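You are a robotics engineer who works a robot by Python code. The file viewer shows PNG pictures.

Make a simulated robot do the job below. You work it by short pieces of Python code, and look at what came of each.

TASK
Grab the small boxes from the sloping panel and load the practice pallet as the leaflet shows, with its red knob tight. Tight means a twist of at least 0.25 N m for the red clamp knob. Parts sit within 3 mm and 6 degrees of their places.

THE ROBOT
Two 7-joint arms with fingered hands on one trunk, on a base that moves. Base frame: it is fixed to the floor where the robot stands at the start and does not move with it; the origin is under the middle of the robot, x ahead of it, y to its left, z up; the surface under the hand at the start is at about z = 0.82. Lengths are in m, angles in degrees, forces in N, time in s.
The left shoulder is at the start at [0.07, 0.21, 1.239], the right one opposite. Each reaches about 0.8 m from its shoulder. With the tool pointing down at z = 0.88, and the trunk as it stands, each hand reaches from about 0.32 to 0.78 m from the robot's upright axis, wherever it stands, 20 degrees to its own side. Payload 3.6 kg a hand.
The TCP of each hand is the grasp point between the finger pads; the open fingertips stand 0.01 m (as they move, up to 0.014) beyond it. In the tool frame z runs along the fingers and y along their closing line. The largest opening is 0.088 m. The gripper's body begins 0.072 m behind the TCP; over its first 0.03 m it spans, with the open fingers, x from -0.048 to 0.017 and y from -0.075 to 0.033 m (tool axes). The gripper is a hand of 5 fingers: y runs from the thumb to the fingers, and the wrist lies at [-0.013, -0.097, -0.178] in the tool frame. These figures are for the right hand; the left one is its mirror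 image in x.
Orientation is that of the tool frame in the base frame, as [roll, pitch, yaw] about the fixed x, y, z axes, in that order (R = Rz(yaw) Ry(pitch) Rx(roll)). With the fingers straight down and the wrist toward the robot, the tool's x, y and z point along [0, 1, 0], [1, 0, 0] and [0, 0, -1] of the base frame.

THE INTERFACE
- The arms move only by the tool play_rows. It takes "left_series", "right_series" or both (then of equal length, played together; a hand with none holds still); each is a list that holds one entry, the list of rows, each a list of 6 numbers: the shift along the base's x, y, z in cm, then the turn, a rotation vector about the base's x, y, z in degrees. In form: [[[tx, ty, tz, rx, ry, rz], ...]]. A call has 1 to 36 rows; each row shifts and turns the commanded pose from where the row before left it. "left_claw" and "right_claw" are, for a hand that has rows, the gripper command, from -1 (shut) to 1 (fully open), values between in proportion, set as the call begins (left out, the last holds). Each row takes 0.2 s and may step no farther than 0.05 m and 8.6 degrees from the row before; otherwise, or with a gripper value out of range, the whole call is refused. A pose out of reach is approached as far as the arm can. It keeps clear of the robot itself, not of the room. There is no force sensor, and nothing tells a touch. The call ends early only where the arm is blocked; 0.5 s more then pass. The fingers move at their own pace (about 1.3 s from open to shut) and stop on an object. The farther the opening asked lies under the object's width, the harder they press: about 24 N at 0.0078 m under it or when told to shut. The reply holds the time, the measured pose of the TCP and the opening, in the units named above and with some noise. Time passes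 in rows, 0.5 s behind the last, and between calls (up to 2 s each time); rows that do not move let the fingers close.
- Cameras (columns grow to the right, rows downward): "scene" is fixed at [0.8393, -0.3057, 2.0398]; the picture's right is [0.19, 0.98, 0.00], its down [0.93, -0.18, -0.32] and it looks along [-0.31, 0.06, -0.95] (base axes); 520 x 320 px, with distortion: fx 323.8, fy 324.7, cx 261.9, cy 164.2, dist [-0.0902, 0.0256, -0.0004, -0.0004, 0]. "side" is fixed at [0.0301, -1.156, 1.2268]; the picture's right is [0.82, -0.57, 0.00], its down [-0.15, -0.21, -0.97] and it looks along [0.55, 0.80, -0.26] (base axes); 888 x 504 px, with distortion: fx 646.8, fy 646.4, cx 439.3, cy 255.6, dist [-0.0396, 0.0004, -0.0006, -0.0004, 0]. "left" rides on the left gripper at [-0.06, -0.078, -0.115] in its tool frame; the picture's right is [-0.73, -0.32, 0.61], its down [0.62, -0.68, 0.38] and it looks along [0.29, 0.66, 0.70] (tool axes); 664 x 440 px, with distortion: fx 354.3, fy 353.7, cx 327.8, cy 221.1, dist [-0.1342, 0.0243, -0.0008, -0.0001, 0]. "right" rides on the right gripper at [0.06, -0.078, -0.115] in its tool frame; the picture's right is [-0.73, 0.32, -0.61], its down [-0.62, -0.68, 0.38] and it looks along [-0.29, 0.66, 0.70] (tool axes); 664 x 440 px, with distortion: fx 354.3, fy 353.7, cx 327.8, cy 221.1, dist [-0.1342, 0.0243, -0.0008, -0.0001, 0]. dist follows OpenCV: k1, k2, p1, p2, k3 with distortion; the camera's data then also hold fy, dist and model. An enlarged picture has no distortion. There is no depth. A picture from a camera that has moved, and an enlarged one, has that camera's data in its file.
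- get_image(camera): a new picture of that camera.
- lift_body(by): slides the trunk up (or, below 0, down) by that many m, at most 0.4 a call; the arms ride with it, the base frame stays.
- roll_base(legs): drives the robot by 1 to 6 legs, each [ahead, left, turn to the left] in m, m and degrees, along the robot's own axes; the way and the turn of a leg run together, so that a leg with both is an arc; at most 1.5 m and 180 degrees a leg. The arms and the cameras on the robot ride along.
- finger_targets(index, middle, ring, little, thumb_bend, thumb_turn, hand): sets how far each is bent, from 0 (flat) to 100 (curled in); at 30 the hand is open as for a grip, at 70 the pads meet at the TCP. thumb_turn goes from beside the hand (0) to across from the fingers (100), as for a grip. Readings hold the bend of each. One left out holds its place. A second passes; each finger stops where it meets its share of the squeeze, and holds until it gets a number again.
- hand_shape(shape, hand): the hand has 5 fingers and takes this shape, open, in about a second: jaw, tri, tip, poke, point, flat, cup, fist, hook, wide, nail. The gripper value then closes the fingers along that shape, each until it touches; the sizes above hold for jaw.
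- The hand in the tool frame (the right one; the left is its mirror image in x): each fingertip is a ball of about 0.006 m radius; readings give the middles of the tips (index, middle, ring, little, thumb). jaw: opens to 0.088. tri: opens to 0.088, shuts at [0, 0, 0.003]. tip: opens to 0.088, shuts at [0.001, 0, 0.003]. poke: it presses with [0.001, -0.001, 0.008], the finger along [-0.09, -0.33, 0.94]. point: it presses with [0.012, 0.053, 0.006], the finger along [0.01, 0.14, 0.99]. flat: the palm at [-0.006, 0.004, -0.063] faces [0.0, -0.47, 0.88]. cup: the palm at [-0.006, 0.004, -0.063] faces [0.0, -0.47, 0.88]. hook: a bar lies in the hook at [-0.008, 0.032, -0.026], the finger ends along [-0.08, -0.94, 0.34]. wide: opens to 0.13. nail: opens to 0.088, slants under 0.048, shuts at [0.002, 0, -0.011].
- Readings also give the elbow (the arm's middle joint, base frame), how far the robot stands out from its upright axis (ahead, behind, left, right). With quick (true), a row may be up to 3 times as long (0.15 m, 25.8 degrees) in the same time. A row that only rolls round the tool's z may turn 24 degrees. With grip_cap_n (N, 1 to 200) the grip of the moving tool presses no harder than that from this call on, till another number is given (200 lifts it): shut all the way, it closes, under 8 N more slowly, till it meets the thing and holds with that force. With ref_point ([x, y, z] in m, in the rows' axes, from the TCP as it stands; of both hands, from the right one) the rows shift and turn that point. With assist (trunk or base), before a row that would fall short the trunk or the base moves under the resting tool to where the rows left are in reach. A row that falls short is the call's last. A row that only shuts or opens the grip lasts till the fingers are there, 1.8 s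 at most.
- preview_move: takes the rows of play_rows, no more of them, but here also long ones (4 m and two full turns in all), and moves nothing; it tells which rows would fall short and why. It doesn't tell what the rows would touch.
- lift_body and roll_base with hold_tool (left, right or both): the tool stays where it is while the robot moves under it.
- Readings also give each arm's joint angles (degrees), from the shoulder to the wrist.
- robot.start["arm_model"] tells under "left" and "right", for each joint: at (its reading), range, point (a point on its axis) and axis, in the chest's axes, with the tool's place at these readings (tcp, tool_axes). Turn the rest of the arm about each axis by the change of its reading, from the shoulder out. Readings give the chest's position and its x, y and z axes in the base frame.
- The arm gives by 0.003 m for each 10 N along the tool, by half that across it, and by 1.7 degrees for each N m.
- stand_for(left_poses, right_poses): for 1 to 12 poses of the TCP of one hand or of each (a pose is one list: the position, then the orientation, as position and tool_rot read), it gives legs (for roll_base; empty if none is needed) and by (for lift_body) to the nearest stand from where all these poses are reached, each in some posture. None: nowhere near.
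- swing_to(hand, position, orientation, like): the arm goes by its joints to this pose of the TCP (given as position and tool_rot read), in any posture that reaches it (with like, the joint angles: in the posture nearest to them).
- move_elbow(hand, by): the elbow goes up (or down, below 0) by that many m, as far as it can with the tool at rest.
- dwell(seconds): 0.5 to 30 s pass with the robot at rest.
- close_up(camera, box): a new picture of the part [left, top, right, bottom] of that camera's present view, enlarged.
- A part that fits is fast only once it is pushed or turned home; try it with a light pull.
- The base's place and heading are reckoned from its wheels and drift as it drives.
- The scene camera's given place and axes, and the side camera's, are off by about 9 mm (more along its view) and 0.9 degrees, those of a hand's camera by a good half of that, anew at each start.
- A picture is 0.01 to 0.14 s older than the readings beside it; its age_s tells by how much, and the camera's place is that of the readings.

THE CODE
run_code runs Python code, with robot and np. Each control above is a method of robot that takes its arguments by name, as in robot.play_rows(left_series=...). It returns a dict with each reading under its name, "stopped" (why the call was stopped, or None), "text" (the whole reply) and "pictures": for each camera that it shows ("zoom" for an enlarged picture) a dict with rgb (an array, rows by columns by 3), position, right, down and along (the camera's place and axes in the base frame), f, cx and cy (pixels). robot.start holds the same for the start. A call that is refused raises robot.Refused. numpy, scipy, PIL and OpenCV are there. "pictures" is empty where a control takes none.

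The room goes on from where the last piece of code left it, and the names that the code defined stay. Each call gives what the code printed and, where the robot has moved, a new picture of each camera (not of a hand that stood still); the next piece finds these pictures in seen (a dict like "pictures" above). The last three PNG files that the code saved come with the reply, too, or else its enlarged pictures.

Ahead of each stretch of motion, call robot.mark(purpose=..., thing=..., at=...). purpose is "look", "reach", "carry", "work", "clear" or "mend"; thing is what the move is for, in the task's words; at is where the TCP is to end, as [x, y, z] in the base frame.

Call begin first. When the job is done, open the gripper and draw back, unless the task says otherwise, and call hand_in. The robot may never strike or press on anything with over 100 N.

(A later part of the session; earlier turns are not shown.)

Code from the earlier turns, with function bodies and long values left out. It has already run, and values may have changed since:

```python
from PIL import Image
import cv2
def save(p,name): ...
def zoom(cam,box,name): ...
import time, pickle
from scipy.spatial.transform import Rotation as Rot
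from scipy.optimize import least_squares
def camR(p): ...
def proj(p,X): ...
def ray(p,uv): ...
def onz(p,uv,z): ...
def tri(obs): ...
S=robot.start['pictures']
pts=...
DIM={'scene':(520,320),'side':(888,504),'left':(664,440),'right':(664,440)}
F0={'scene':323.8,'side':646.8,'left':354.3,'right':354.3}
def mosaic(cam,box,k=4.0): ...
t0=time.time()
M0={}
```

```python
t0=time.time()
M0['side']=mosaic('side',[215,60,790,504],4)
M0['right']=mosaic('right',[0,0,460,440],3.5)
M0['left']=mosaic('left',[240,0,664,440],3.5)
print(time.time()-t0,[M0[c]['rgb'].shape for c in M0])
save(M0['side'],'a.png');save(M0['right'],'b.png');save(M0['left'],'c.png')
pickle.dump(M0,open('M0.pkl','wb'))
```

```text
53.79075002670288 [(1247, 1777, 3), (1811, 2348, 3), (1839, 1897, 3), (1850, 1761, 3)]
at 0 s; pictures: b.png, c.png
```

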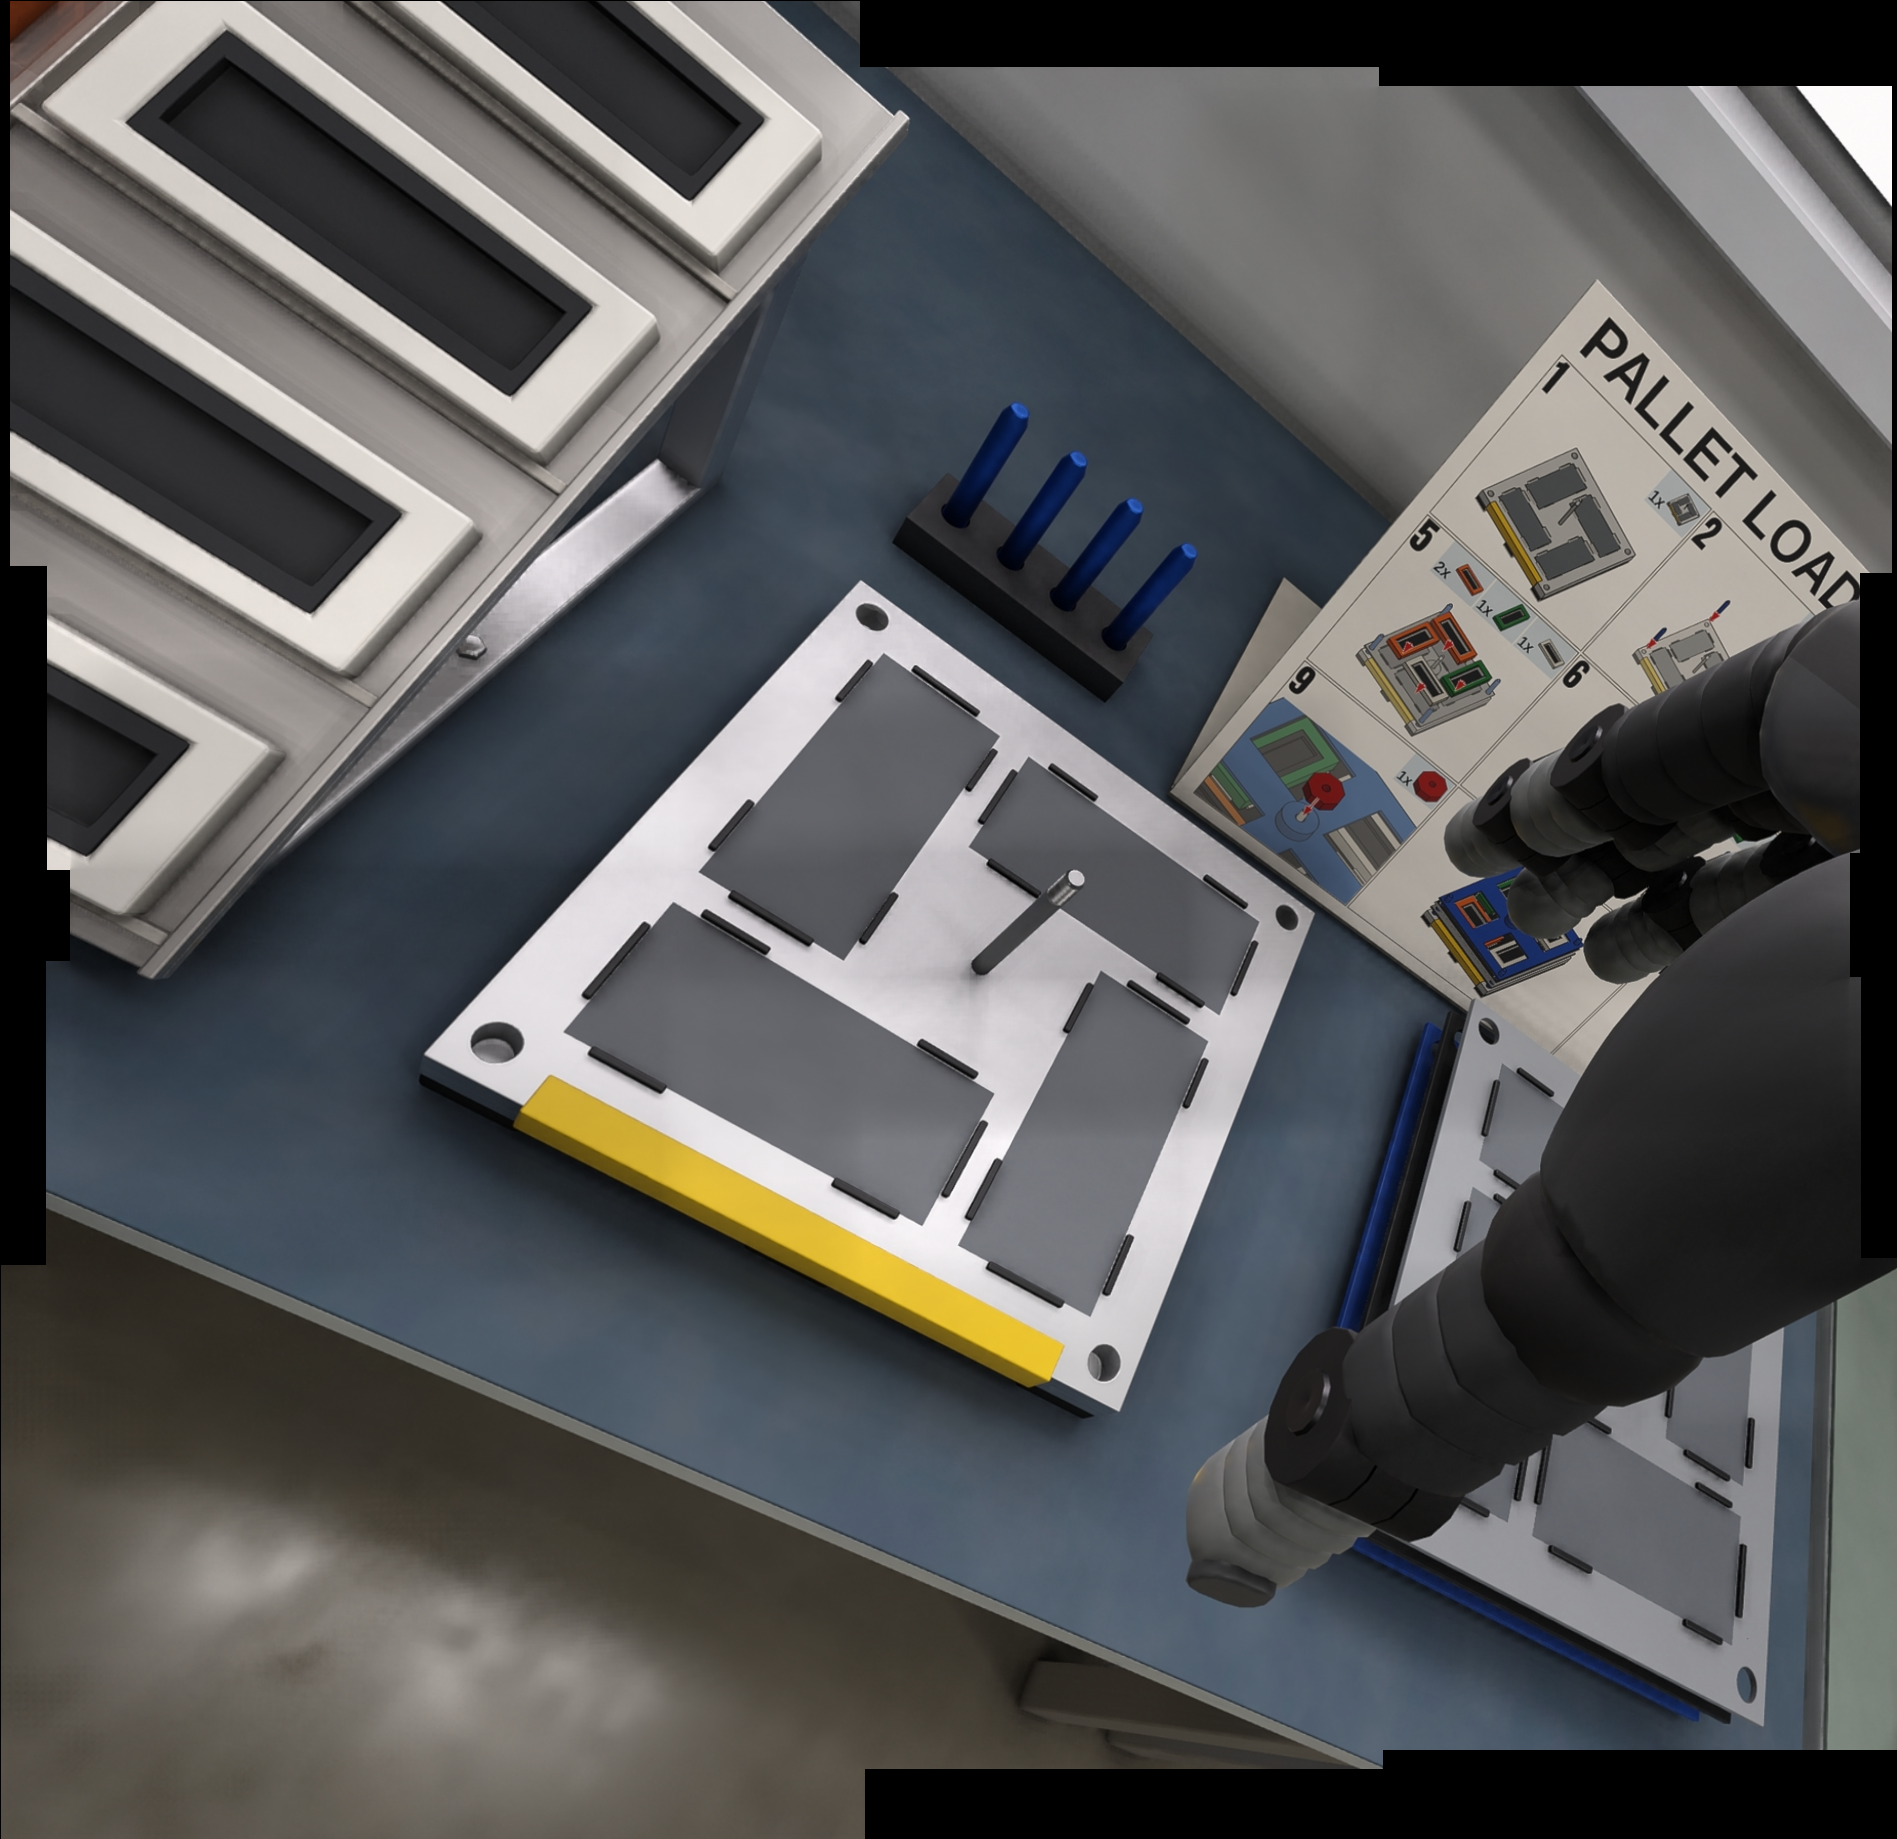

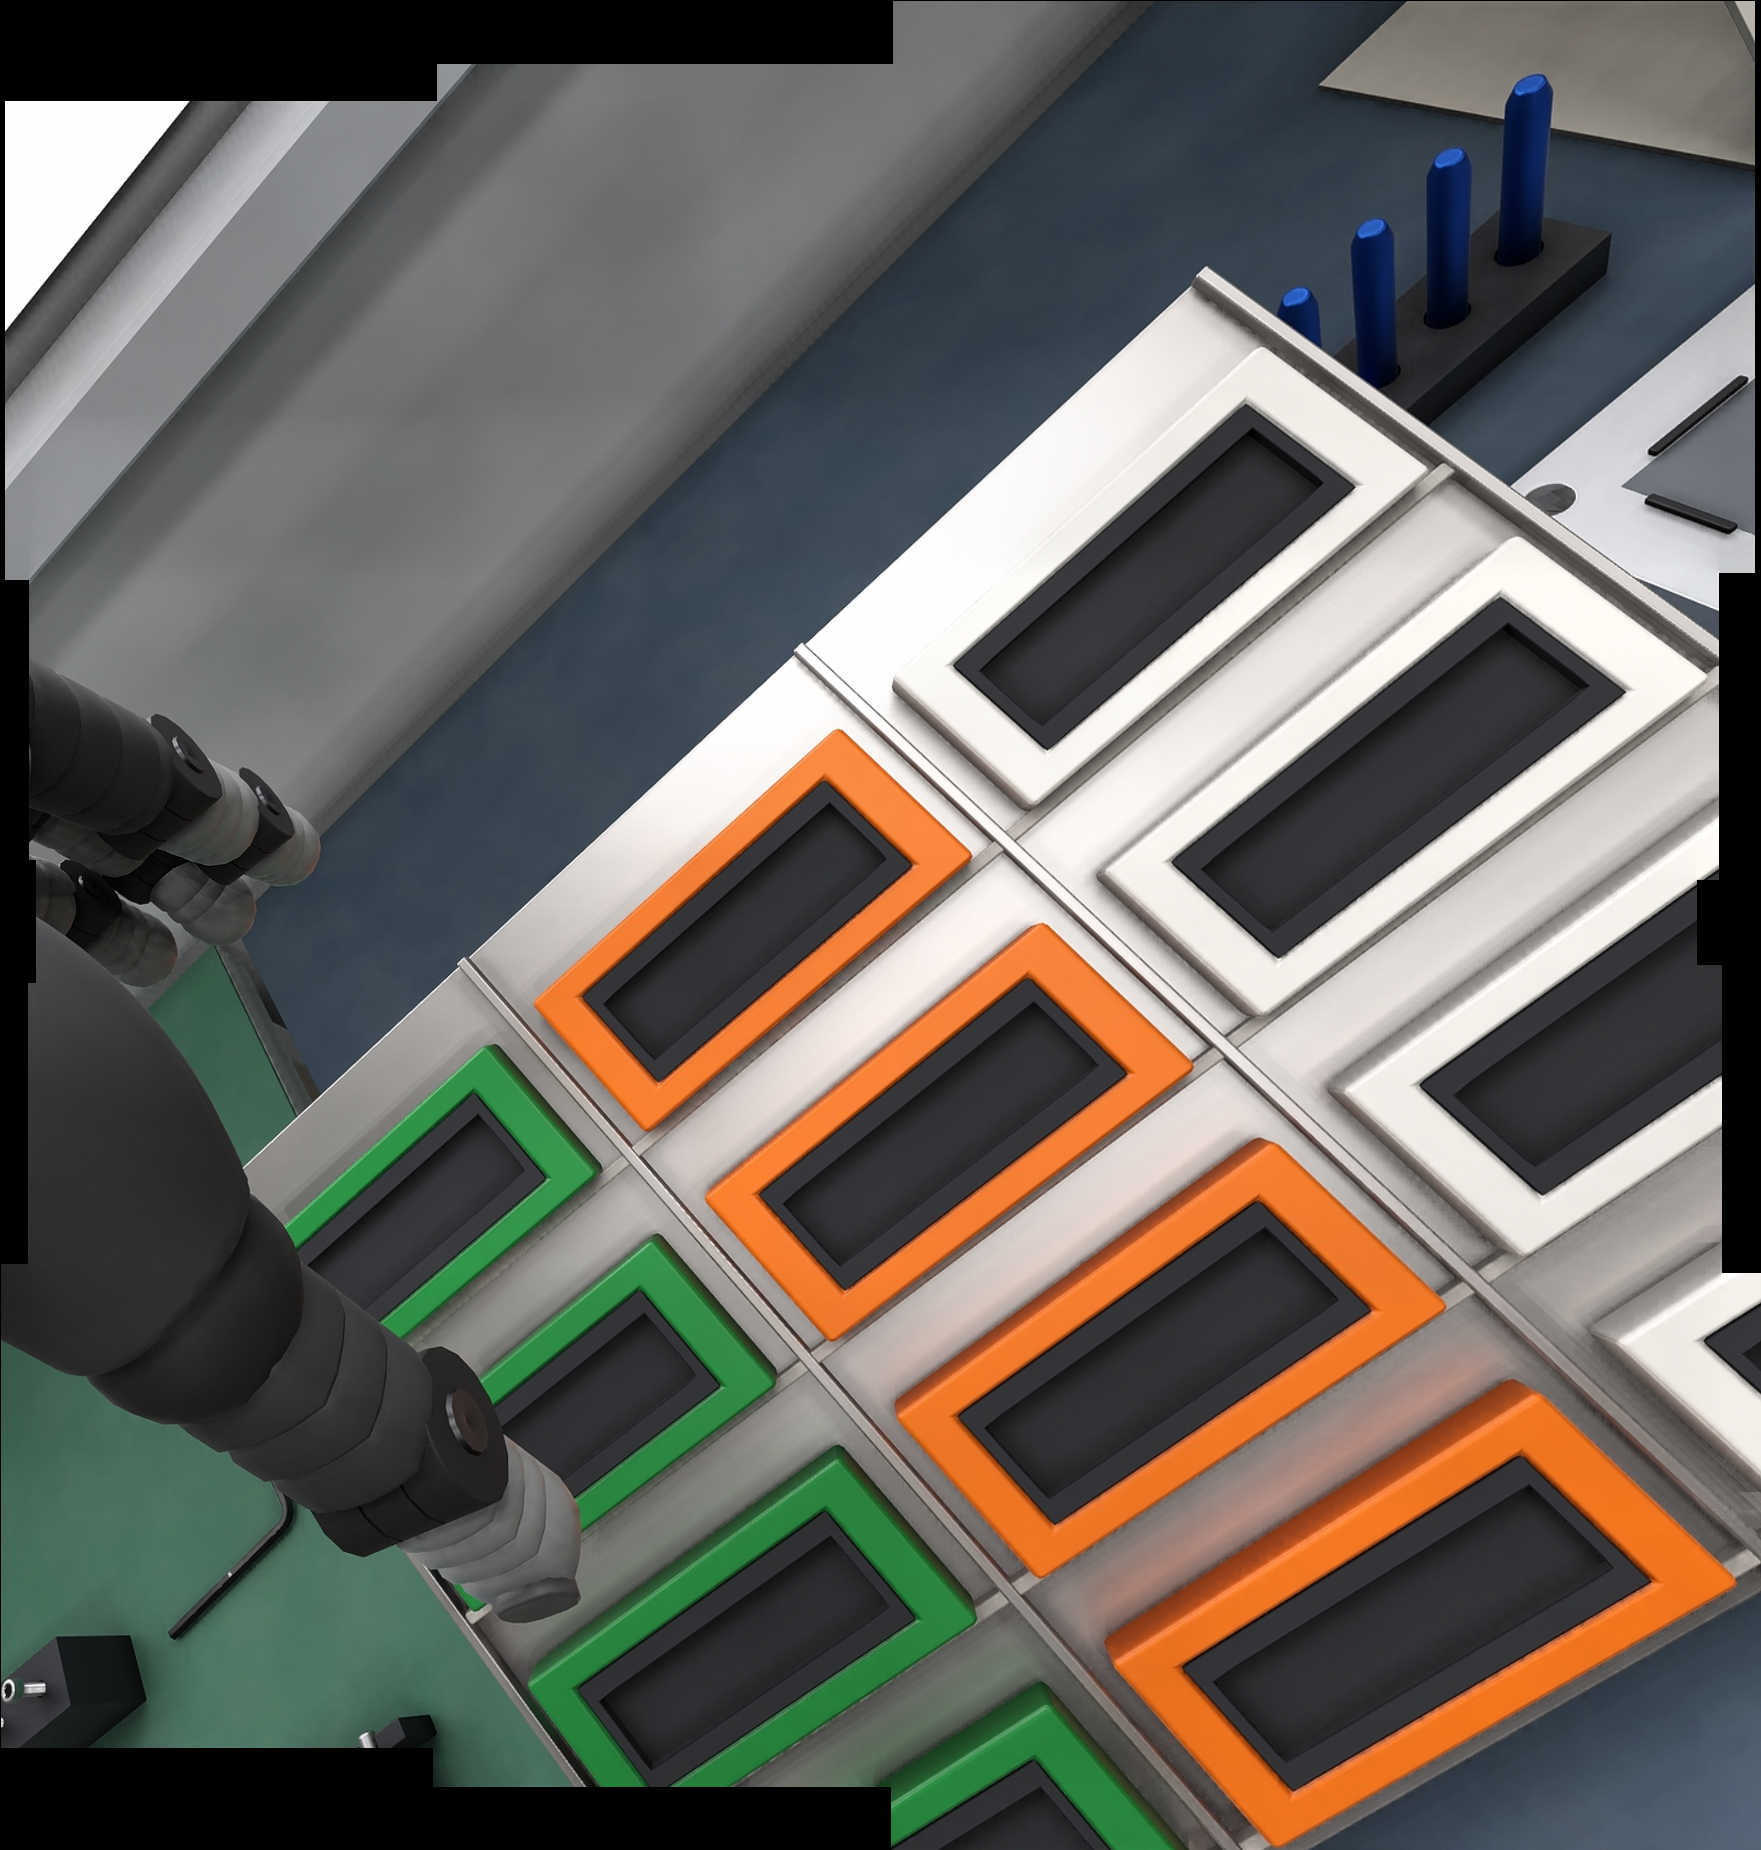

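View /workdir/runs/start0/a.png

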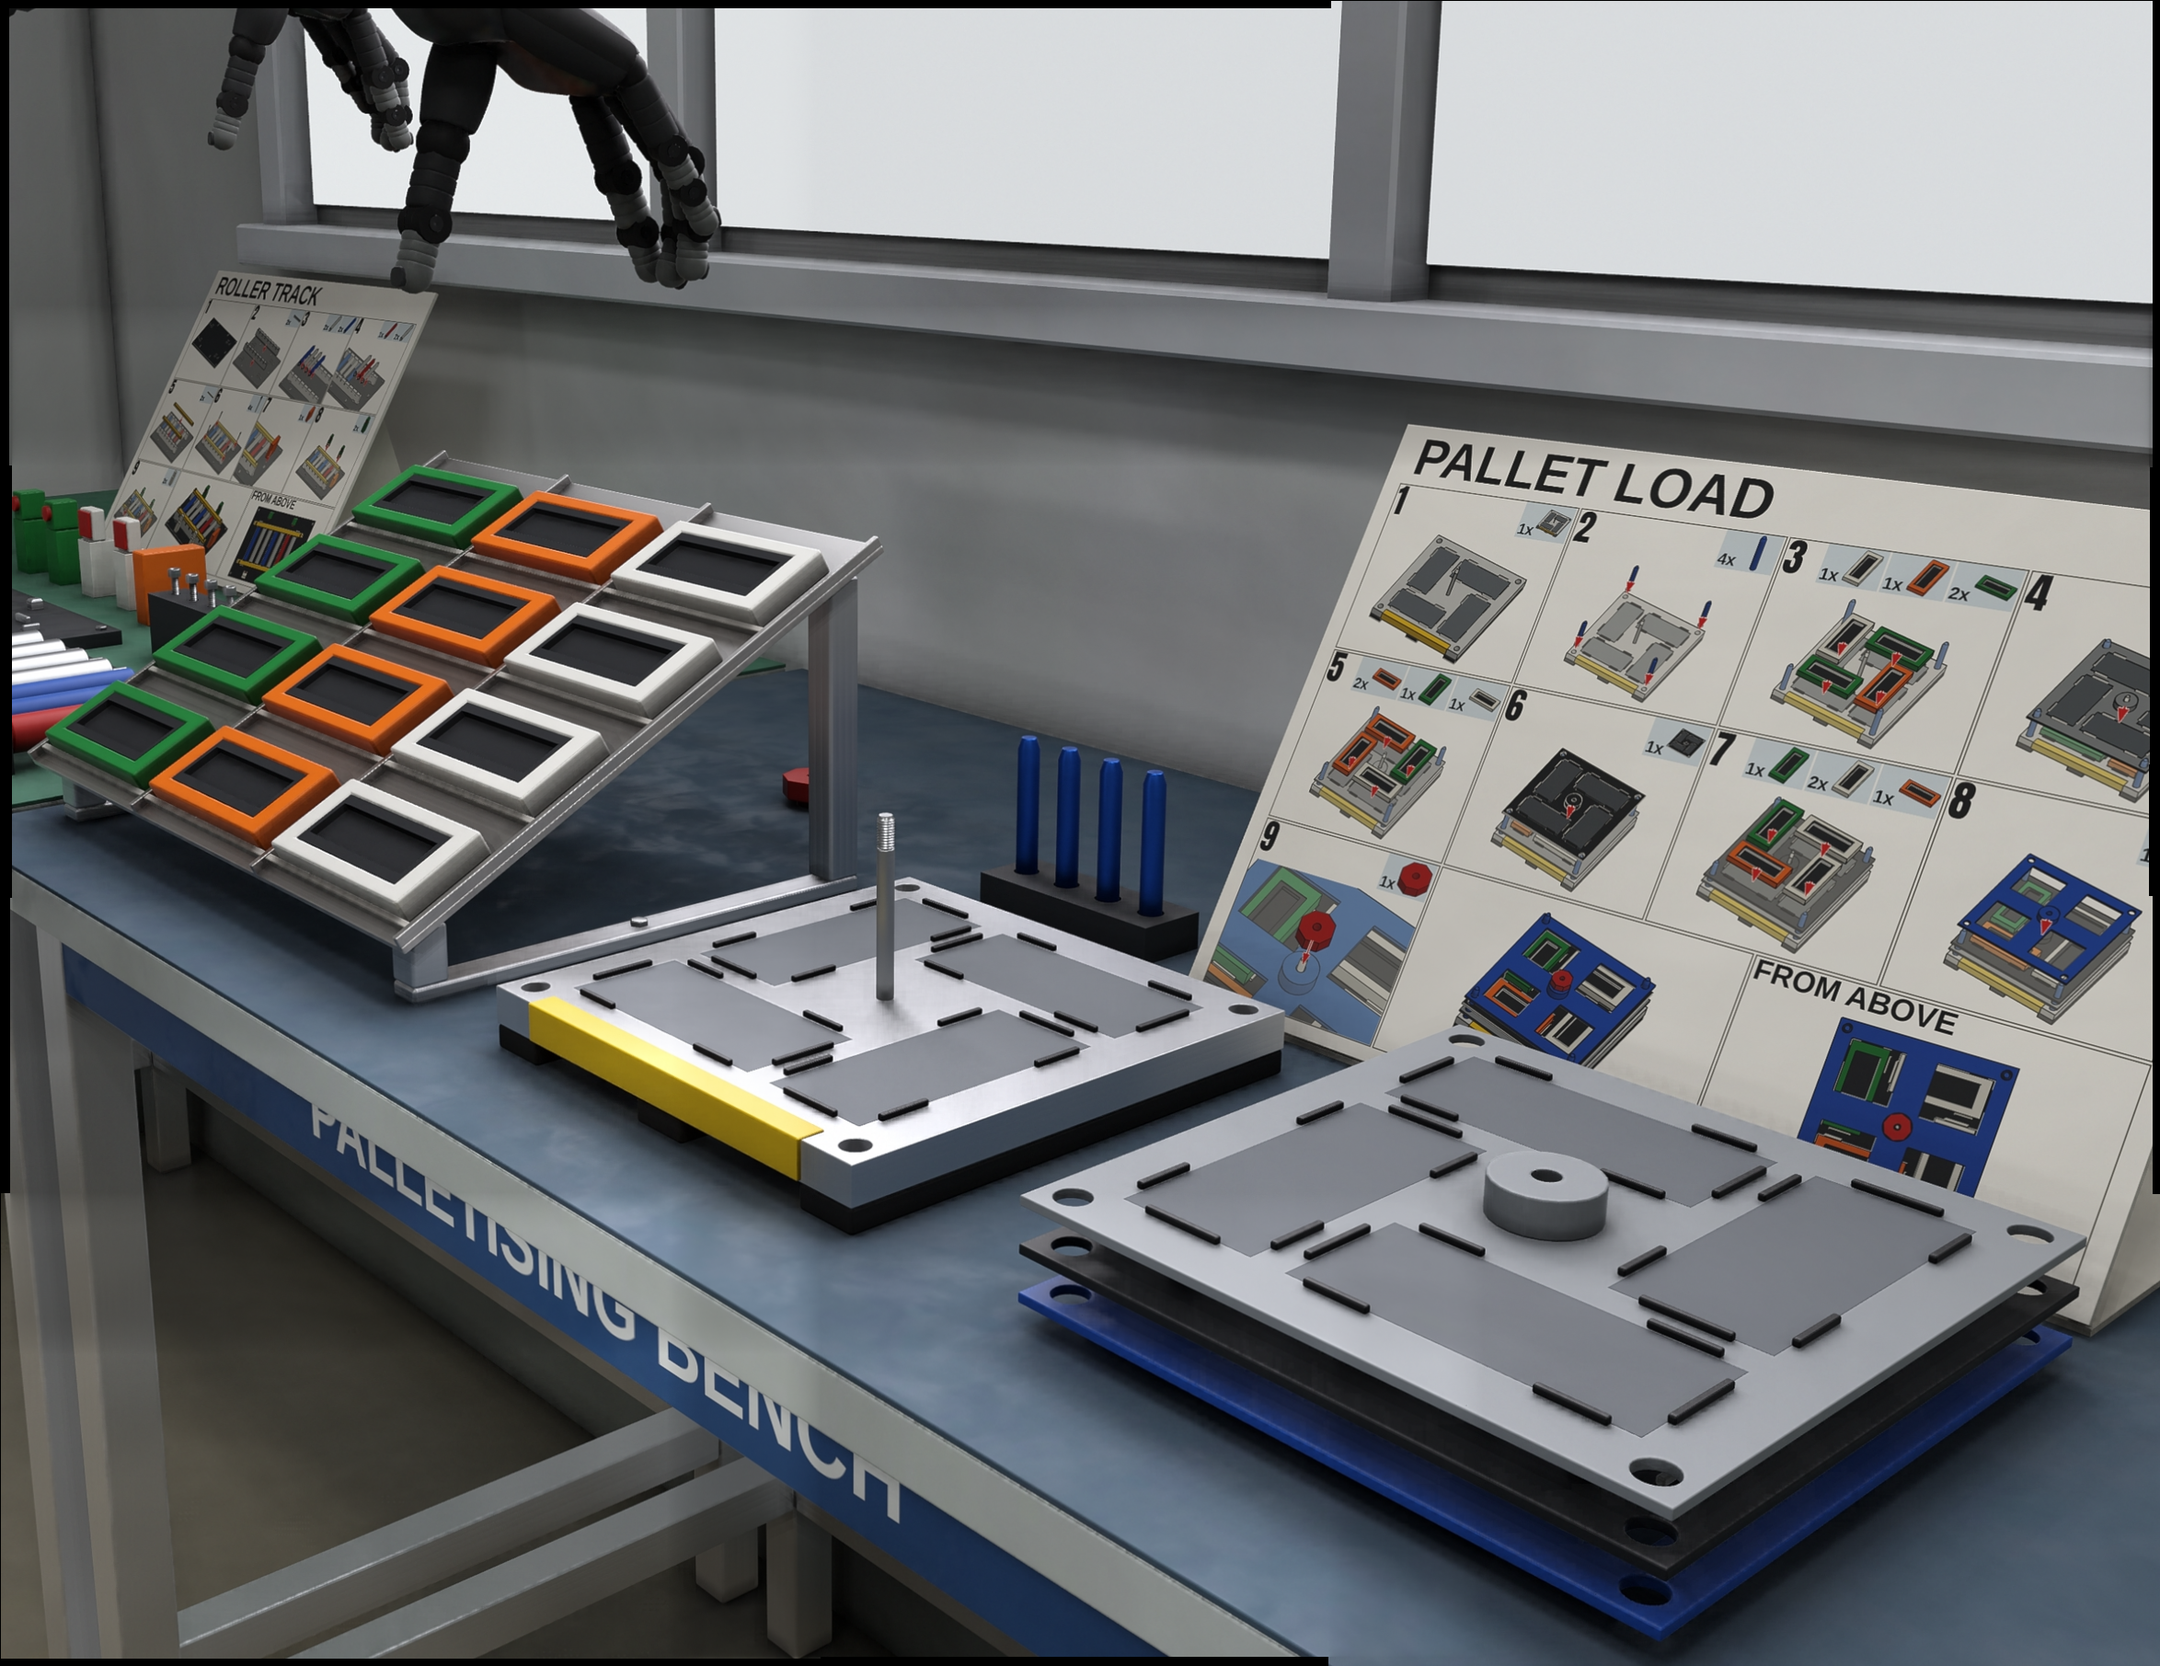

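```python
k=2348/2184
OB={'scene':dict(pNL=(849,566),pNR=(541,655),pFR=(620,973),pFL=(946,873),hNL=(838,584),hNR=(560,665),hFR=(632,950),hFL=(924,860),stud=(731,738),
  P1=(971,970),P2=(930,985),P3=(888,997),P4=(846,1010),sNL=(419,682),sNR=(91,775),sFR=(143,1116),sFL=(492,1010),tNL=(406,701),tNR=(110,787),tFR=(157,1092),tFL=(470,996),hub=(280,887),
  W4a=(1200,707),W4b=(1216,746),W4c=(1075,790),W4d=(1059,750),W3a=(1152,630),W3b=(1167,667),W3c=(1036,707),W3d=(1022,670),
  O4a=(1405,647),O4b=(1424,686),O4c=(1285,727),O4d=(1266,688),G4a=(1603,588),G4b=(1625,625),G4c=(1488,665),G4d=(1467,626),
  O1a=(1250,439),O1b=(1265,468),O1c=(1148,501),O1d=(1133,472),W1a=(1071,488),W1b=(1084,518),W1c=(963,553),W1d=(951,522)),
'right':dict(pNL=(424,1053),pNR=(1120,1411),pFR=(1315,912),pFL=(861,580),hNL=(497,1042),hNR=(1103,1363),hFR=(1286,917),hFL=(871,616),stud=(1075,878),
  P1=(1019,410),P2=(1077,459),P3=(1134,505),P4=(1189,551),tFL=(1488,1030),tNR=(1746,1684),sNR=(1763,1725),sFL=(1474,998),
  W4c=(765,119),W4d=(692,201),W3a=(127,122),W3b=(226,31),W3c=(593,306),W3d=(512,396),W1c=(191,745),W1d=(90,856)),
'left':dict(P1=(1297,297),P2=(1374,228),P3=(1449,158),P4=(1530,85),hFL=(1551,498),
  W4a=(1048,750),W4b=(953,665),W4c=(1247,403),W4d=(1356,487),W3a=(1279,958),W3b=(1171,861),W3c=(1501,597),W3d=(1627,691),
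  O4a=(658,1082),O4b=(581,997),O4c=(826,777),O4d=(913,866),G4c=(476,1091),G4d=(547,1178),O1a=(1293,1791),O1b=(1182,1667),O1c=(1521,1456),O1d=(1652,1580)),
'side':{n:(u*k,v*k) for n,(u,v) in dict(pNL=(502,996),pNR=(861,1179),pFR=(1298,1023),pFL=(918,887),hNL=(541,998),hNR=(864,1158),hFR=(1257,1021),hFL=(917,898),stud=(896,824),
  P1=(1040,746),P2=(1080,757),P3=(1123,768),P4=(1168,781),sNL=(1032,1210),sNR=(1692,1528),sFR=(2109,1252),sFL=(1478,1038),tNL=(1084,1210),tNR=(1674,1488),tFR=(2053,1247),tFL=(1482,1051),hub=(1563,1188),
  W4a=(651,574),W4b=(693,543),W4c=(793,567),W4d=(751,601),W1a=(311,850),W1b=(362,811),W1c=(451,851),W1d=(400,893),O4a=(507,539),O4b=(549,512),O4c=(633,533),O4d=(593,562)).items()}}
CAMS=['scene','side','right','left']
def corr(p,c):
    # c: translation in camera axes (3), rotation vector in camera axes (3), focal scale
    R=camR(p); q=dict(p); q['position']=p['position']+R.T@c[:3]
    R2=Rot.from_rotvec(c[3:6]).as_matrix().T@R
    q['right'],q['down'],q['along']=R2
    if len(c)>6:
        q['f']=p['f']*(1+c[6])
        if 'fy' in p: q['fy']=p['fy']*(1+c[6])
    return q
names=sorted({n for c in OB for n in OB[c] if sum(n in OB[d] for d in OB)>1})
X0=np.array([tri([(M0[c],OB[c][n]) for c in OB if n in OB[c]])[0] for n in names])
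SIG={'scene':[.006,.006,.01]+[.01]*3+[.003],'side':[.006,.006,.01]+[.01]*3+[.003],'right':[.003]*3+[.005]*3+[.003],'left':[.003]*3+[.005]*3+[.003]}
def res(x):
    C=x[:28].reshape(4,7); X=dict(zip(names,x[28:].reshape(-1,3))); r=[]
    for i,c in enumerate(CAMS):
        q=corr(M0[c],C[i]); ns=[n for n in OB[c] if n in X]
        r+=list((proj(q,[X[n] for n in ns])-np.array([OB[c][n] for n in ns])).ravel())
        r+=list(C[i]/SIG[c])
    for g in 'phst':
        z=np.array([X[g+s][2] for s in('NL','NR','FL','FR')]); r+=list((z-z.mean())/0.0003)
    return np.array(r)
sol=least_squares(res,np.r_[np.zeros(28),X0.ravel()],loss='soft_l1',x_scale=0.001)
C=sol.x[:28].reshape(4,7); X=dict(zip(names,sol.x[28:].reshape(-1,3)))
print(C); print(np.sqrt(np.mean(sol.fun**2)),np.abs(sol.fun).max())
for n in names: print(n,X[n],{c:np.round(proj(corr(M0[c],C[i]),X[n])[0]-OB[c][n],1).tolist() for i,c in enumerate(CAMS) if n in OB[c] and np.abs(proj(corr(M0[c],C[i]),X[n])[0]-OB[c][n]).max()>1.5})
```

```text
[[ 0.0061  0.0109 -0.0242  0.0039 -0.0075  0.0084 -0.001 ]
 [-0.0006 -0.0027  0.0016  0.0132  0.0008  0.0009 -0.0021]
 [-0.0051  0.0012 -0.0019 -0.      0.0049 -0.0015 -0.0015]
 [ 0.002  -0.0036 -0.0002  0.0025 -0.0026 -0.0091 -0.0001]]
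1.5118145394622409 9.442020865510926
G4c [0.6794 0.1587 1.011 ] {}
G4d [0.6474 0.1562 0.9962] {'scene': [-4.9, 0.2]}
O1a [0.4451 0.092  0.8804] {}
O1b [0.4764 0.0951 0.8938] {'scene': [3.5, 0.3]}
O1c [ 0.4847 -0.0027  0.8959] {}
O1d [ 0.4538 -0.0055  0.8827] {}
O4a [0.6528 0.1101 0.9947] {'scene': [-6.2, 0.5], 'side': [-6.3, 0.3]}
O4b [0.6857 0.1136 1.0076] {'scene': [1.1, 2.5]}
O4c [0.6928 0.015  1.01  ] {'side': [8.3, -4.5]}
O4d [0.6609 0.0132 0.9944] {'scene': [-2.1, -0.7]}
P1 [ 0.797  -0.2149  0.9171] {}
P2 [ 0.7993 -0.2447  0.9173] {'scene': [-0.6, -2.7]}
P3 [ 0.8026 -0.2741  0.9172] {}
P4 [ 0.8055 -0.3042  0.9169] {}
W1a [ 0.4599 -0.0557  0.8795] {'scene': [-0.3, 4.3]}
W1b [ 0.4885 -0.0546  0.8948] {}
W1c [ 0.4963 -0.1489  0.8961] {'scene': [2.5, -0.7], 'side': [6.7, -0.3]}
W1d [ 0.4649 -0.1526  0.8817] {}
W3a [ 0.5968 -0.0404  0.9546] {}
W3b [ 0.6281 -0.0376  0.9711] {'scene': [4.6, -2.7], 'right': [2.9, -0.3]}
W3c [ 0.6367 -0.1357  0.9713] {'scene': [0.5, -2.7]}
W3d [ 0.6057 -0.1387  0.9545] {'scene': [-2.6, -1.8]}
W4a [ 0.6653 -0.034   0.9943] {'scene': [-2.2, 0.5], 'side': [-9.4, 0.2]}
W4b [ 0.6983 -0.0319  1.0079] {'scene': [2.3, 4.5]}
W4c [ 0.7057 -0.1295  1.0095] {'scene': [1.9, 0.9], 'side': [9.2, -2.6]}
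W4d [ 0.6747 -0.1321  0.9927] {'side': [3.1, 3.1], 'right': [-3.4, -1.2]}
hFL [ 0.7106 -0.226   0.8535] {'left': [0.2, 1.6]}
hFR [ 0.7309 -0.4479  0.8534] {}
hNL [ 0.4887 -0.2464  0.8535] {}
hNR [ 0.5089 -0.4683  0.8534] {}
hub [ 0.6406 -0.6838  0.8887] {}
pFL [ 0.722  -0.2124  0.8534] {'side': [1.8, 0.3]}
pFR [ 0.7448 -0.4592  0.8533] {}
pNL [ 0.4753 -0.2348  0.8534] {}
pNR [ 0.4978 -0.4824  0.8532] {}
sFL [ 0.7536 -0.5496  0.8732] {}
sFR [ 0.7753 -0.796   0.8734] {}
sNL [ 0.5061 -0.572   0.8734] {}
sNR [ 0.5283 -0.8195  0.8736] {}
stud [ 0.61   -0.3469  0.9377] {}
tFL [ 0.7414 -0.5626  0.8745] {}
tFR [ 0.7615 -0.7849  0.8745] {}
tNL [ 0.5193 -0.5835  0.8744] {}
tNR [ 0.5395 -0.8053  0.8744] {}
at 0 s; pictures: none, as the robot has not moved
```

```python
CAL={c:C[i].copy() for i,c in enumerate(CAMS)}
def V(p): return corr(p,CAL[p['cam']])
def Rz(a): return Rot.from_euler('z',a,degrees=True).as_matrix()
def Ry(a): return Rot.from_euler('y',a,degrees=True).as_matrix()
def Rx(a): return Rot.from_euler('x',a,degrees=True).as_matrix()
def rectify(q,O,R,xr,yr,res=0.00025,grid=0.02):
    # picture up = +x local, left = +y local
    xs=np.arange(xr[1],xr[0],-res); ys=np.arange(yr[1],yr[0],-res)
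    Yg,Xg=np.meshgrid(ys,xs); P=O+Xg.reshape(-1,1)*R[:,0]+Yg.reshape(-1,1)*R[:,1]
    uv=proj(q,P).reshape(len(xs),len(ys),2).astype(np.float32)
    im=cv2.remap(q['rgb'],uv[...,0],uv[...,1],cv2.INTER_LINEAR)
    if grid:
        for g in np.arange(np.ceil(xr[0]/grid)*grid,xr[1],grid):
            v=int(round((xr[1]-g)/res)); cv2.line(im,(0,v),(10,v),(255,255,0),1); cv2.putText(im,'%d'%round(g*1000),(12,v+4),0,0.35,(255,255,0),1)
        for g in np.arange(np.ceil(yr[0]/grid)*grid,yr[1],grid):
            u=int(round((yr[1]-g)/res)); cv2.line(im,(u,0),(u,10),(255,255,0),1); cv2.putText(im,'%d'%round(g*1000),(u-10,22),0,0.35,(255,255,0),1)
    return im
def sv(im,name): Image.fromarray(im).save(name)
Pc=np.mean([X['h'+s] for s in('NL','NR','FL','FR')],0); d=X['hFL']+X['hFR']-X['hNL']-X['hNR']; Pyaw=np.degrees(np.arctan2(d[1],d[0]))
Sc=np.mean([X['t'+s] for s in('NL','NR','FL','FR')],0); d=X['tFL']+X['tFR']-X['tNL']-X['tNR']; Syaw=np.degrees(np.arctan2(d[1],d[0]))
print(Pc,Pyaw,Sc,Syaw)
sv(rectify(V(M0['right']),Pc,Rz(Pyaw),(-.14,.14),(-.14,.14)),'a.png')
d=X['W4a']+X['W4d']-X['W1a']-X['W1d']; print(d/6,np.linalg.norm(d/6),np.degrees(np.arctan2(d[1],d[0])),np.degrees(np.arctan2(d[2],np.hypot(d[0],d[1]))))
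RP=Rz(5.7)@Ry(-28)
Bo=np.mean([X['W1'+s] for s in 'abcd'],0);print(Bo)
sv(rectify(V(M0['left']),Bo,RP,(-.05,.3),(-.1,.38),res=0.0004),'b.png')
```

```text
[ 0.6098 -0.3471  0.8534] 5.246272259848312 [ 0.6404 -0.6841  0.8744] 5.323873441804562
[0.0692 0.007  0.0376] 0.07910210628310811 5.813662241736023 28.40114372193509
[ 0.4774 -0.1029  0.888 ]
at 0 s; pictures: a.png, b.png
```

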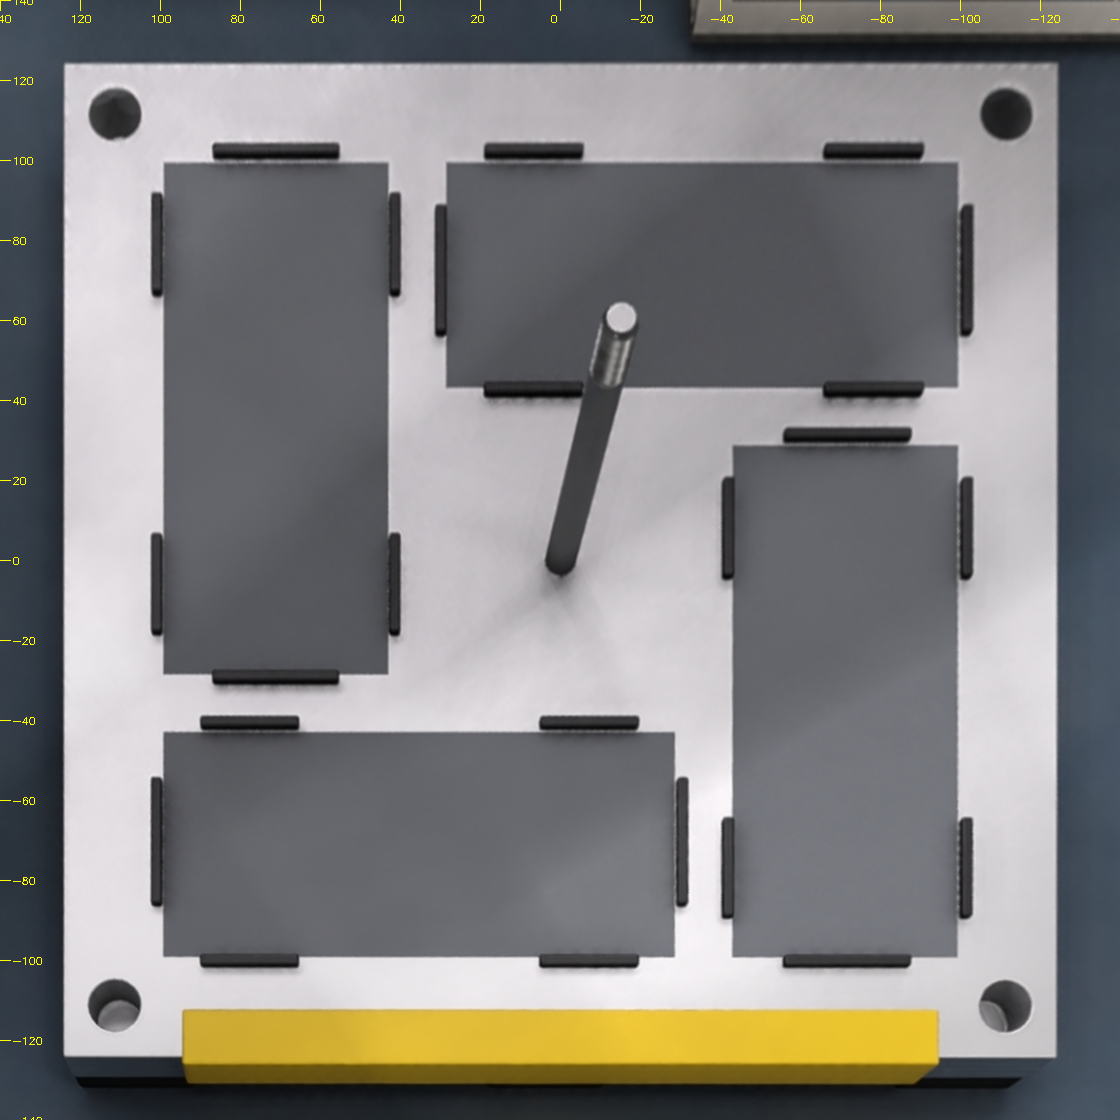

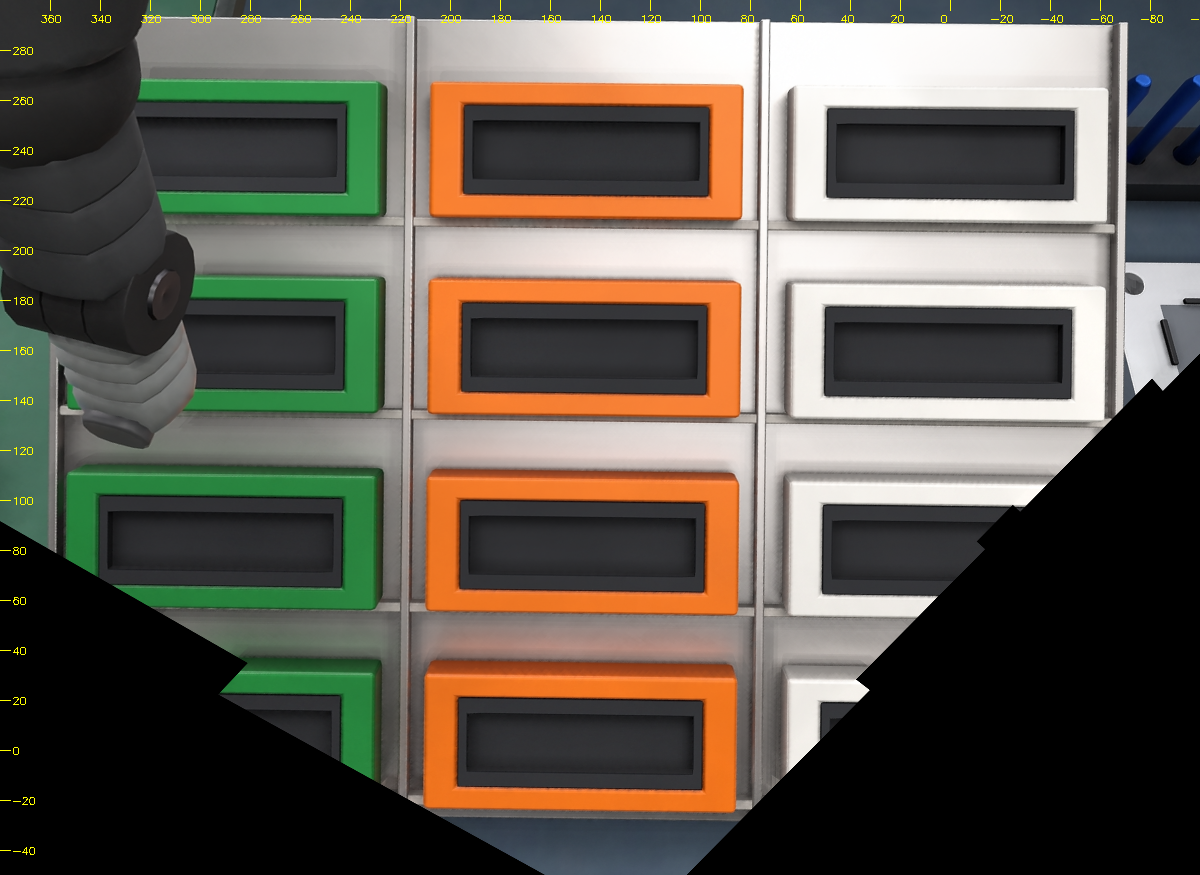

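```python
from scipy.ndimage import map_coordinates, gaussian_filter
def gray(p,mode='max'):
    key='g_'+mode
    if key not in p:
        a=p['rgb'].astype(np.float32)
        if mode=='max': g=a.max(2)
        elif mode=='mean': g=a.mean(2)
        elif mode=='blue': g=a[...,2]-a[...,0]
        elif mode=='red': g=a[...,0]-a[...,1]
        elif mode=='sat': g=a.max(2)-a.min(2)
        p[key]=gaussian_filter(g,0.8)
    return p[key]
def seg(a,b,n,out):
    t=np.linspace(0,1,n)[:,None]; P=np.array(a,float)*(1-t)+np.array(b,float)*t
    d=np.array(b,float)-a; d/=np.linalg.norm(d)
    return np.c_[P,np.tile(d,(n,1)),np.tile(np.array(out,float),(n,1))]
def rect(x0,x1,y0,y1,z=0,step=0.004,m=0.003):
    nx=max(2,int((x1-x0)/step)); ny=max(2,int((y1-y0)/step))
    return np.vstack([seg((x0+m,y0,z),(x1-m,y0,z),nx,(0,-1,0)),seg((x0+m,y1,z),(x1-m,y1,z),nx,(0,1,0)),seg((x0,y0+m,z),(x0,y1-m,z),ny,(-1,0,0)),seg((x1,y0+m,z),(x1,y1-m,z),ny,(1,0,0))])
def circ(x,y,z,r,n=16):
    a=np.arange(n)*2*np.pi/n; c,s=np.cos(a),np.sin(a); o=np.zeros(n)
    return np.c_[x+r*c,y+r*s,z+o,-s,c,o,c,s,o]
def xf(E,O,R): return np.c_[E[:,:3]@R.T+O,E[:,3:6]@R.T,E[:,6:9]@R.T]
def measure(p,q,E,sign,search,mode='max',thr=3.0):
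    # sign +1: brighter outside, -1: brighter inside, 0 either
    g=gray(p,mode); uv=proj(q,E[:,:3]); t=proj(q,E[:,:3]+1e-4*E[:,3:6])-uv; o=proj(q,E[:,:3]+1e-4*E[:,6:9])-uv
    t/=np.linalg.norm(t,axis=1)[:,None]; n=np.c_[-t[:,1],t[:,0]]; n*=np.sign((n*o).sum(1))[:,None]
    s=np.arange(-search-1,search+1.01,0.5); prof=0
    for w in(-2,-1,0,1,2):
        P=uv[:,None,:]+s[None,:,None]*n[:,None,:]+w*t[:,None,:]
        prof=prof+map_coordinates(g,[P[...,1],P[...,0]],order=1,mode='nearest')/5
    d=prof[:,2:]-prof[:,:-2]; s=s[1:-1]; d=np.abs(d) if sign==0 else d*sign
    i=d.argmax(1); ok=(i>0)&(i<len(s)-1); i=i.clip(1,len(s)-2); r=np.arange(len(i))
    a,b,c=d[r,i-1],d[r,i],d[r,i+1]; off=s[i]+0.5*0.5*(a-c)/np.minimum(a-2*b+c,-1e-6)
    H,W=g.shape; ok&=(b>thr)&(uv[:,0]>search+3)&(uv[:,1]>search+3)&(uv[:,0]<W-search-4)&(uv[:,1]<H-search-4)&(prof.min(1)>0.5 if mode in('max','mean') else True)
    ok&=((E[:,:3]-q['position'])@q['along'])>0.02
    return uv+off[:,None]*n,n,ok
def pads(p0,p1,p2,mir=1):
    L=[]
    e=np.vstack([seg((0.012,p0,0),(0.060,p0,0),12,(0,-1,0)),seg((0.012,p1,0),(0.060,p1,0),12,(0,1,0)),
       seg((p1,0.045,0),(p1,0.052,0),3,(1,0,0)),seg((p1,0.090,0),(p1,0.097,0),3,(1,0,0)),seg((-p2,0.045,0),(-p2,0.052,0),3,(-1,0,0)),seg((-p2,0.090,0),(-p2,0.097,0),3,(-1,0,0))])
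    e=e*np.array([1,mir,1]*3)
    return np.vstack([xf(e,0,Rz(a)) for a in(0,90,180,270)])
def holes(h,r): return np.vstack([circ(a*h,b*h,0,r) for a in(1,-1) for b in(1,-1)])
def outer(a): 
    e=np.vstack([seg((-.12,0,0),(-.098,0,0),5,(0,1,0)),seg((.098,0,0),(.12,0,0),5,(0,1,0))]); e[:,1]=a
    return np.vstack([xf(e,0,Rz(t)) for t in(0,90,180,270)])
G=dict(P=np.r_[Pc,Pyaw],S=np.r_[Sc,Syaw],dims=np.array([.043,.0993,.0285,.1115,.0065,.124,.0068]),
       B=np.r_[Bo+RP@[0.002,0,0],5.3,28.0],bd=np.array([.0175,.049,.079,.146]),bo=np.zeros(36))
for c in CAMS: G['c_'+c]=CAL[c].copy()
def boxpose(G,i,j): # i row 0..3, j column 0 white,1 orange,2 green
    R=Rz(G['B'][3])@Ry(-G['B'][4]); o=G['bo'].reshape(4,3,3)[i,j]
    return G['B'][:3]+R@[i*G['bd'][2]+o[0],j*G['bd'][3]+o[1],0],R@Rz(np.degrees(o[2]*10))
def models(G):
    d=G['dims']; out={}
    O,R=G['P'][:3],Rz(G['P'][3])
    out['Ppad']=(xf(pads(*d[:3]),O,R),1); out['Phole']=(xf(holes(d[3],d[4]),O,R),1); out['Pout']=(xf(outer(d[5]),O,R),-1)
    O,R=G['S'][:3],Rz(G['S'][3])
    out['Spad']=(xf(pads(*d[:3],mir=-1),O,R),1); out['Shole']=(xf(holes(d[3],d[6]),O,R),1)
    b=G['bd']; E=rect(-1,1,-1,1,step=0.2,m=0.15)*np.array([b[0],b[1],1]+[1]*6)
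    out['box']=(np.vstack([xf(E,*boxpose(G,i,j)) for i in range(4) for j in range(3)]),1)
    return out
def pack(G,keys): return np.concatenate([G[k] for k in keys])
def unpack(G,keys,x):
    H=dict(G);i=0
    for k in keys: H[k]=x[i:i+len(G[k])]; i+=len(G[k])
    return H
def getmeas(G,search):
    mm=models(G); L=[]
    for c in CAMS:
        q=corr(M0[c],G['c_'+c])
        for k,(E,sg) in mm.items():
            if c=='left' and k[0]=='S': continue
            if c=='side' and k=='box': continue
            m,n,ok=measure(M0[c],q,E,sg,search,thr=5 if k=='box' else 3)
            if ok.sum(): L.append((c,k,np.where(ok)[0],m[ok],n[ok]))
    return L
keys=list(G.keys())
def resE(x,L,det=False):
    H=unpack(G,keys,x); mm=models(H); r=[]; Q={c:corr(M0[c],H['c_'+c]) for c in CAMS}
    for c,k,idx,m,n in L:
        e=((proj(Q[c],mm[k][0][idx,:3])-m)*n).sum(1)
        if det: print(c,k,len(e),'med %.2f mad %.2f'%(np.median(e),np.median(np.abs(e))))
        r.append(0.5*np.sign(e)*np.sqrt(np.log1p((e/0.7)**2)))
    for c in CAMS: r.append(H['c_'+c]/SIG[c])
    r.append(H['bo']/0.002)
    return np.concatenate(r)
for s in(9,5,3):
    L=getmeas(G,s); so=least_squares(resE,pack(G,keys),args=(L,),x_scale='jac',max_nfev=25); G=unpack(G,keys,so.x)
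resE(so.x,L,True)
for k in G: print(k,G[k] if k!='bo' else np.round(G[k].reshape(12,3)*1000,1).tolist())
```

```text
scene Ppad 144 med 0.06 mad 0.07
scene Phole 64 med -0.12 mad 0.26
scene Pout 40 med 0.09 mad 0.12
scene Spad 144 med -0.03 mad 0.07
scene Shole 64 med 0.08 mad 0.11
scene box 477 med -0.02 mad 0.06
side Ppad 142 med -0.09 mad 0.13
side Phole 64 med 0.24 mad 0.24
side Pout 38 med 0.07 mad 0.22
side Spad 138 med -0.16 mad 0.16
side Shole 58 med 0.05 mad 0.42
right Ppad 143 med 0.11 mad 0.13
right Phole 64 med 0.02 mad 0.20
right Pout 40 med 0.06 mad 0.11
right Spad 62 med -0.06 mad 0.09
right Shole 33 med 0.03 mad 0.26
right box 102 med -0.04 mad 0.10
left Ppad 3 med 0.01 mad 0.01
left Phole 12 med -0.07 mad 0.11
left Pout 5 med 0.16 mad 0.16
left box 369 med 0.03 mad 0.13
P [ 0.6095 -0.3459  0.8524  5.1704]
S [ 0.6398 -0.6821  0.8732  5.1602]
dims [0.0429 0.0991 0.0286 0.1112 0.0065 0.1239 0.0069]
B [ 0.4765 -0.1005  0.8884  5.2417 28.0666]
bd [0.0182 0.0494 0.0794 0.1455]
bo [[-0.4, 0.1, -0.1], [-0.0, 0.2, -0.3], [0.3, 0.3, -0.3], [-0.4, 0.0, -0.2], [0.0, 0.1, -0.2], [0.4, 0.1, -0.2], [-0.3, -0.1, -0.1], [0.0, -0.0, -0.1], [0.4, -0.1, -0.2], [-0.3, -0.2, -0.1], [-0.1, -0.2, -0.1], [0.3, -0.3, -0.4]]
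c_scene [ 0.0025  0.0099 -0.0196  0.0026 -0.0034  0.0101 -0.0026]
c_side [-0.0042 -0.0032  0.0031  0.0115  0.0034  0.0011 -0.0004]
c_right [-0.0058  0.0011 -0.0011 -0.0005  0.0026 -0.0004 -0.0005]
c_left [ 0.0023 -0.0043 -0.0018 -0.0025 -0.0028 -0.0088  0.0014]
at 0 s; pictures: none, as the robot has not moved
```

```python
for c in CAMS: CAL[c]=G['c_'+c].copy()
qs=V(M0['side']); qr=V(M0['right']); ql=V(M0['left']); qc=V(M0['scene'])
def vplane(q,O,w=0.03,zr=(-.04,.1),res=0.00015,grid=0.005):
    d=np.array(O)-q['position']; d[2]=0; d/=np.linalg.norm(d)
    R=np.c_[[0,0,1],[-d[1],d[0],0],d]
    return rectify(q,np.array(O,float),R,zr,(-w,w),res,grid)
def lab(im,g=None): return im
Pc=G['P'][:3]; RPal=Rz(G['P'][3]); Sc=G['S'][:3]
PIN=[tri([(V(M0[c]),OB[c][n]) for c in OB if n in OB[c]])[0] for n in('P1','P2','P3','P4')]; print(np.array(PIN))
kn=onz(qc,(1273,937),0.838); print(kn)
ims=[vplane(qs,Pc,0.012),vplane(qs,np.r_[PIN[3][:2],Pc[2]],0.015),vplane(qs,Pc+RPal@[-.1239,-.1239,0],0.02),vplane(qs,np.r_[Sc[:2],Pc[2]],0.025),vplane(qs,np.r_[(Sc+RPal@[-.1239,-.1239,0])[:2],Pc[2]],0.015),vplane(qs,np.r_[kn[:2],Pc[2]],0.025)]
sv(np.hstack(ims),'a.png')
# box end face in the plane y=-0.0625 of the white boxes
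O,R=boxpose(G,1,0)
im=rectify(qs,O+R@[0,-0.0625,0],np.c_[R[:,2],-R[:,0],R[:,1]],(-.03,.015),(-.06,.06),0.0001,0.005)
im2=rectify(qr,O+R@[0,-0.0625,0],np.c_[R[:,2],-R[:,0],R[:,1]],(-.03,.015),(-.06,.06),0.0001,0.005)
sv(np.vstack([im,im2]),'b.png')
O,R=boxpose(G,2,1)
sv(rectify(ql,O,R,(-.04,.06),(-.08,.08),0.000125,0.005),'c.png')
```

```text
[[ 0.7968 -0.2143  0.9156]
 [ 0.7997 -0.2439  0.9154]
 [ 0.8024 -0.2735  0.9158]
 [ 0.8051 -0.3035  0.9155]]
[0.815 0.014 0.838]
at 0 s; pictures: a.png, b.png, c.png
```

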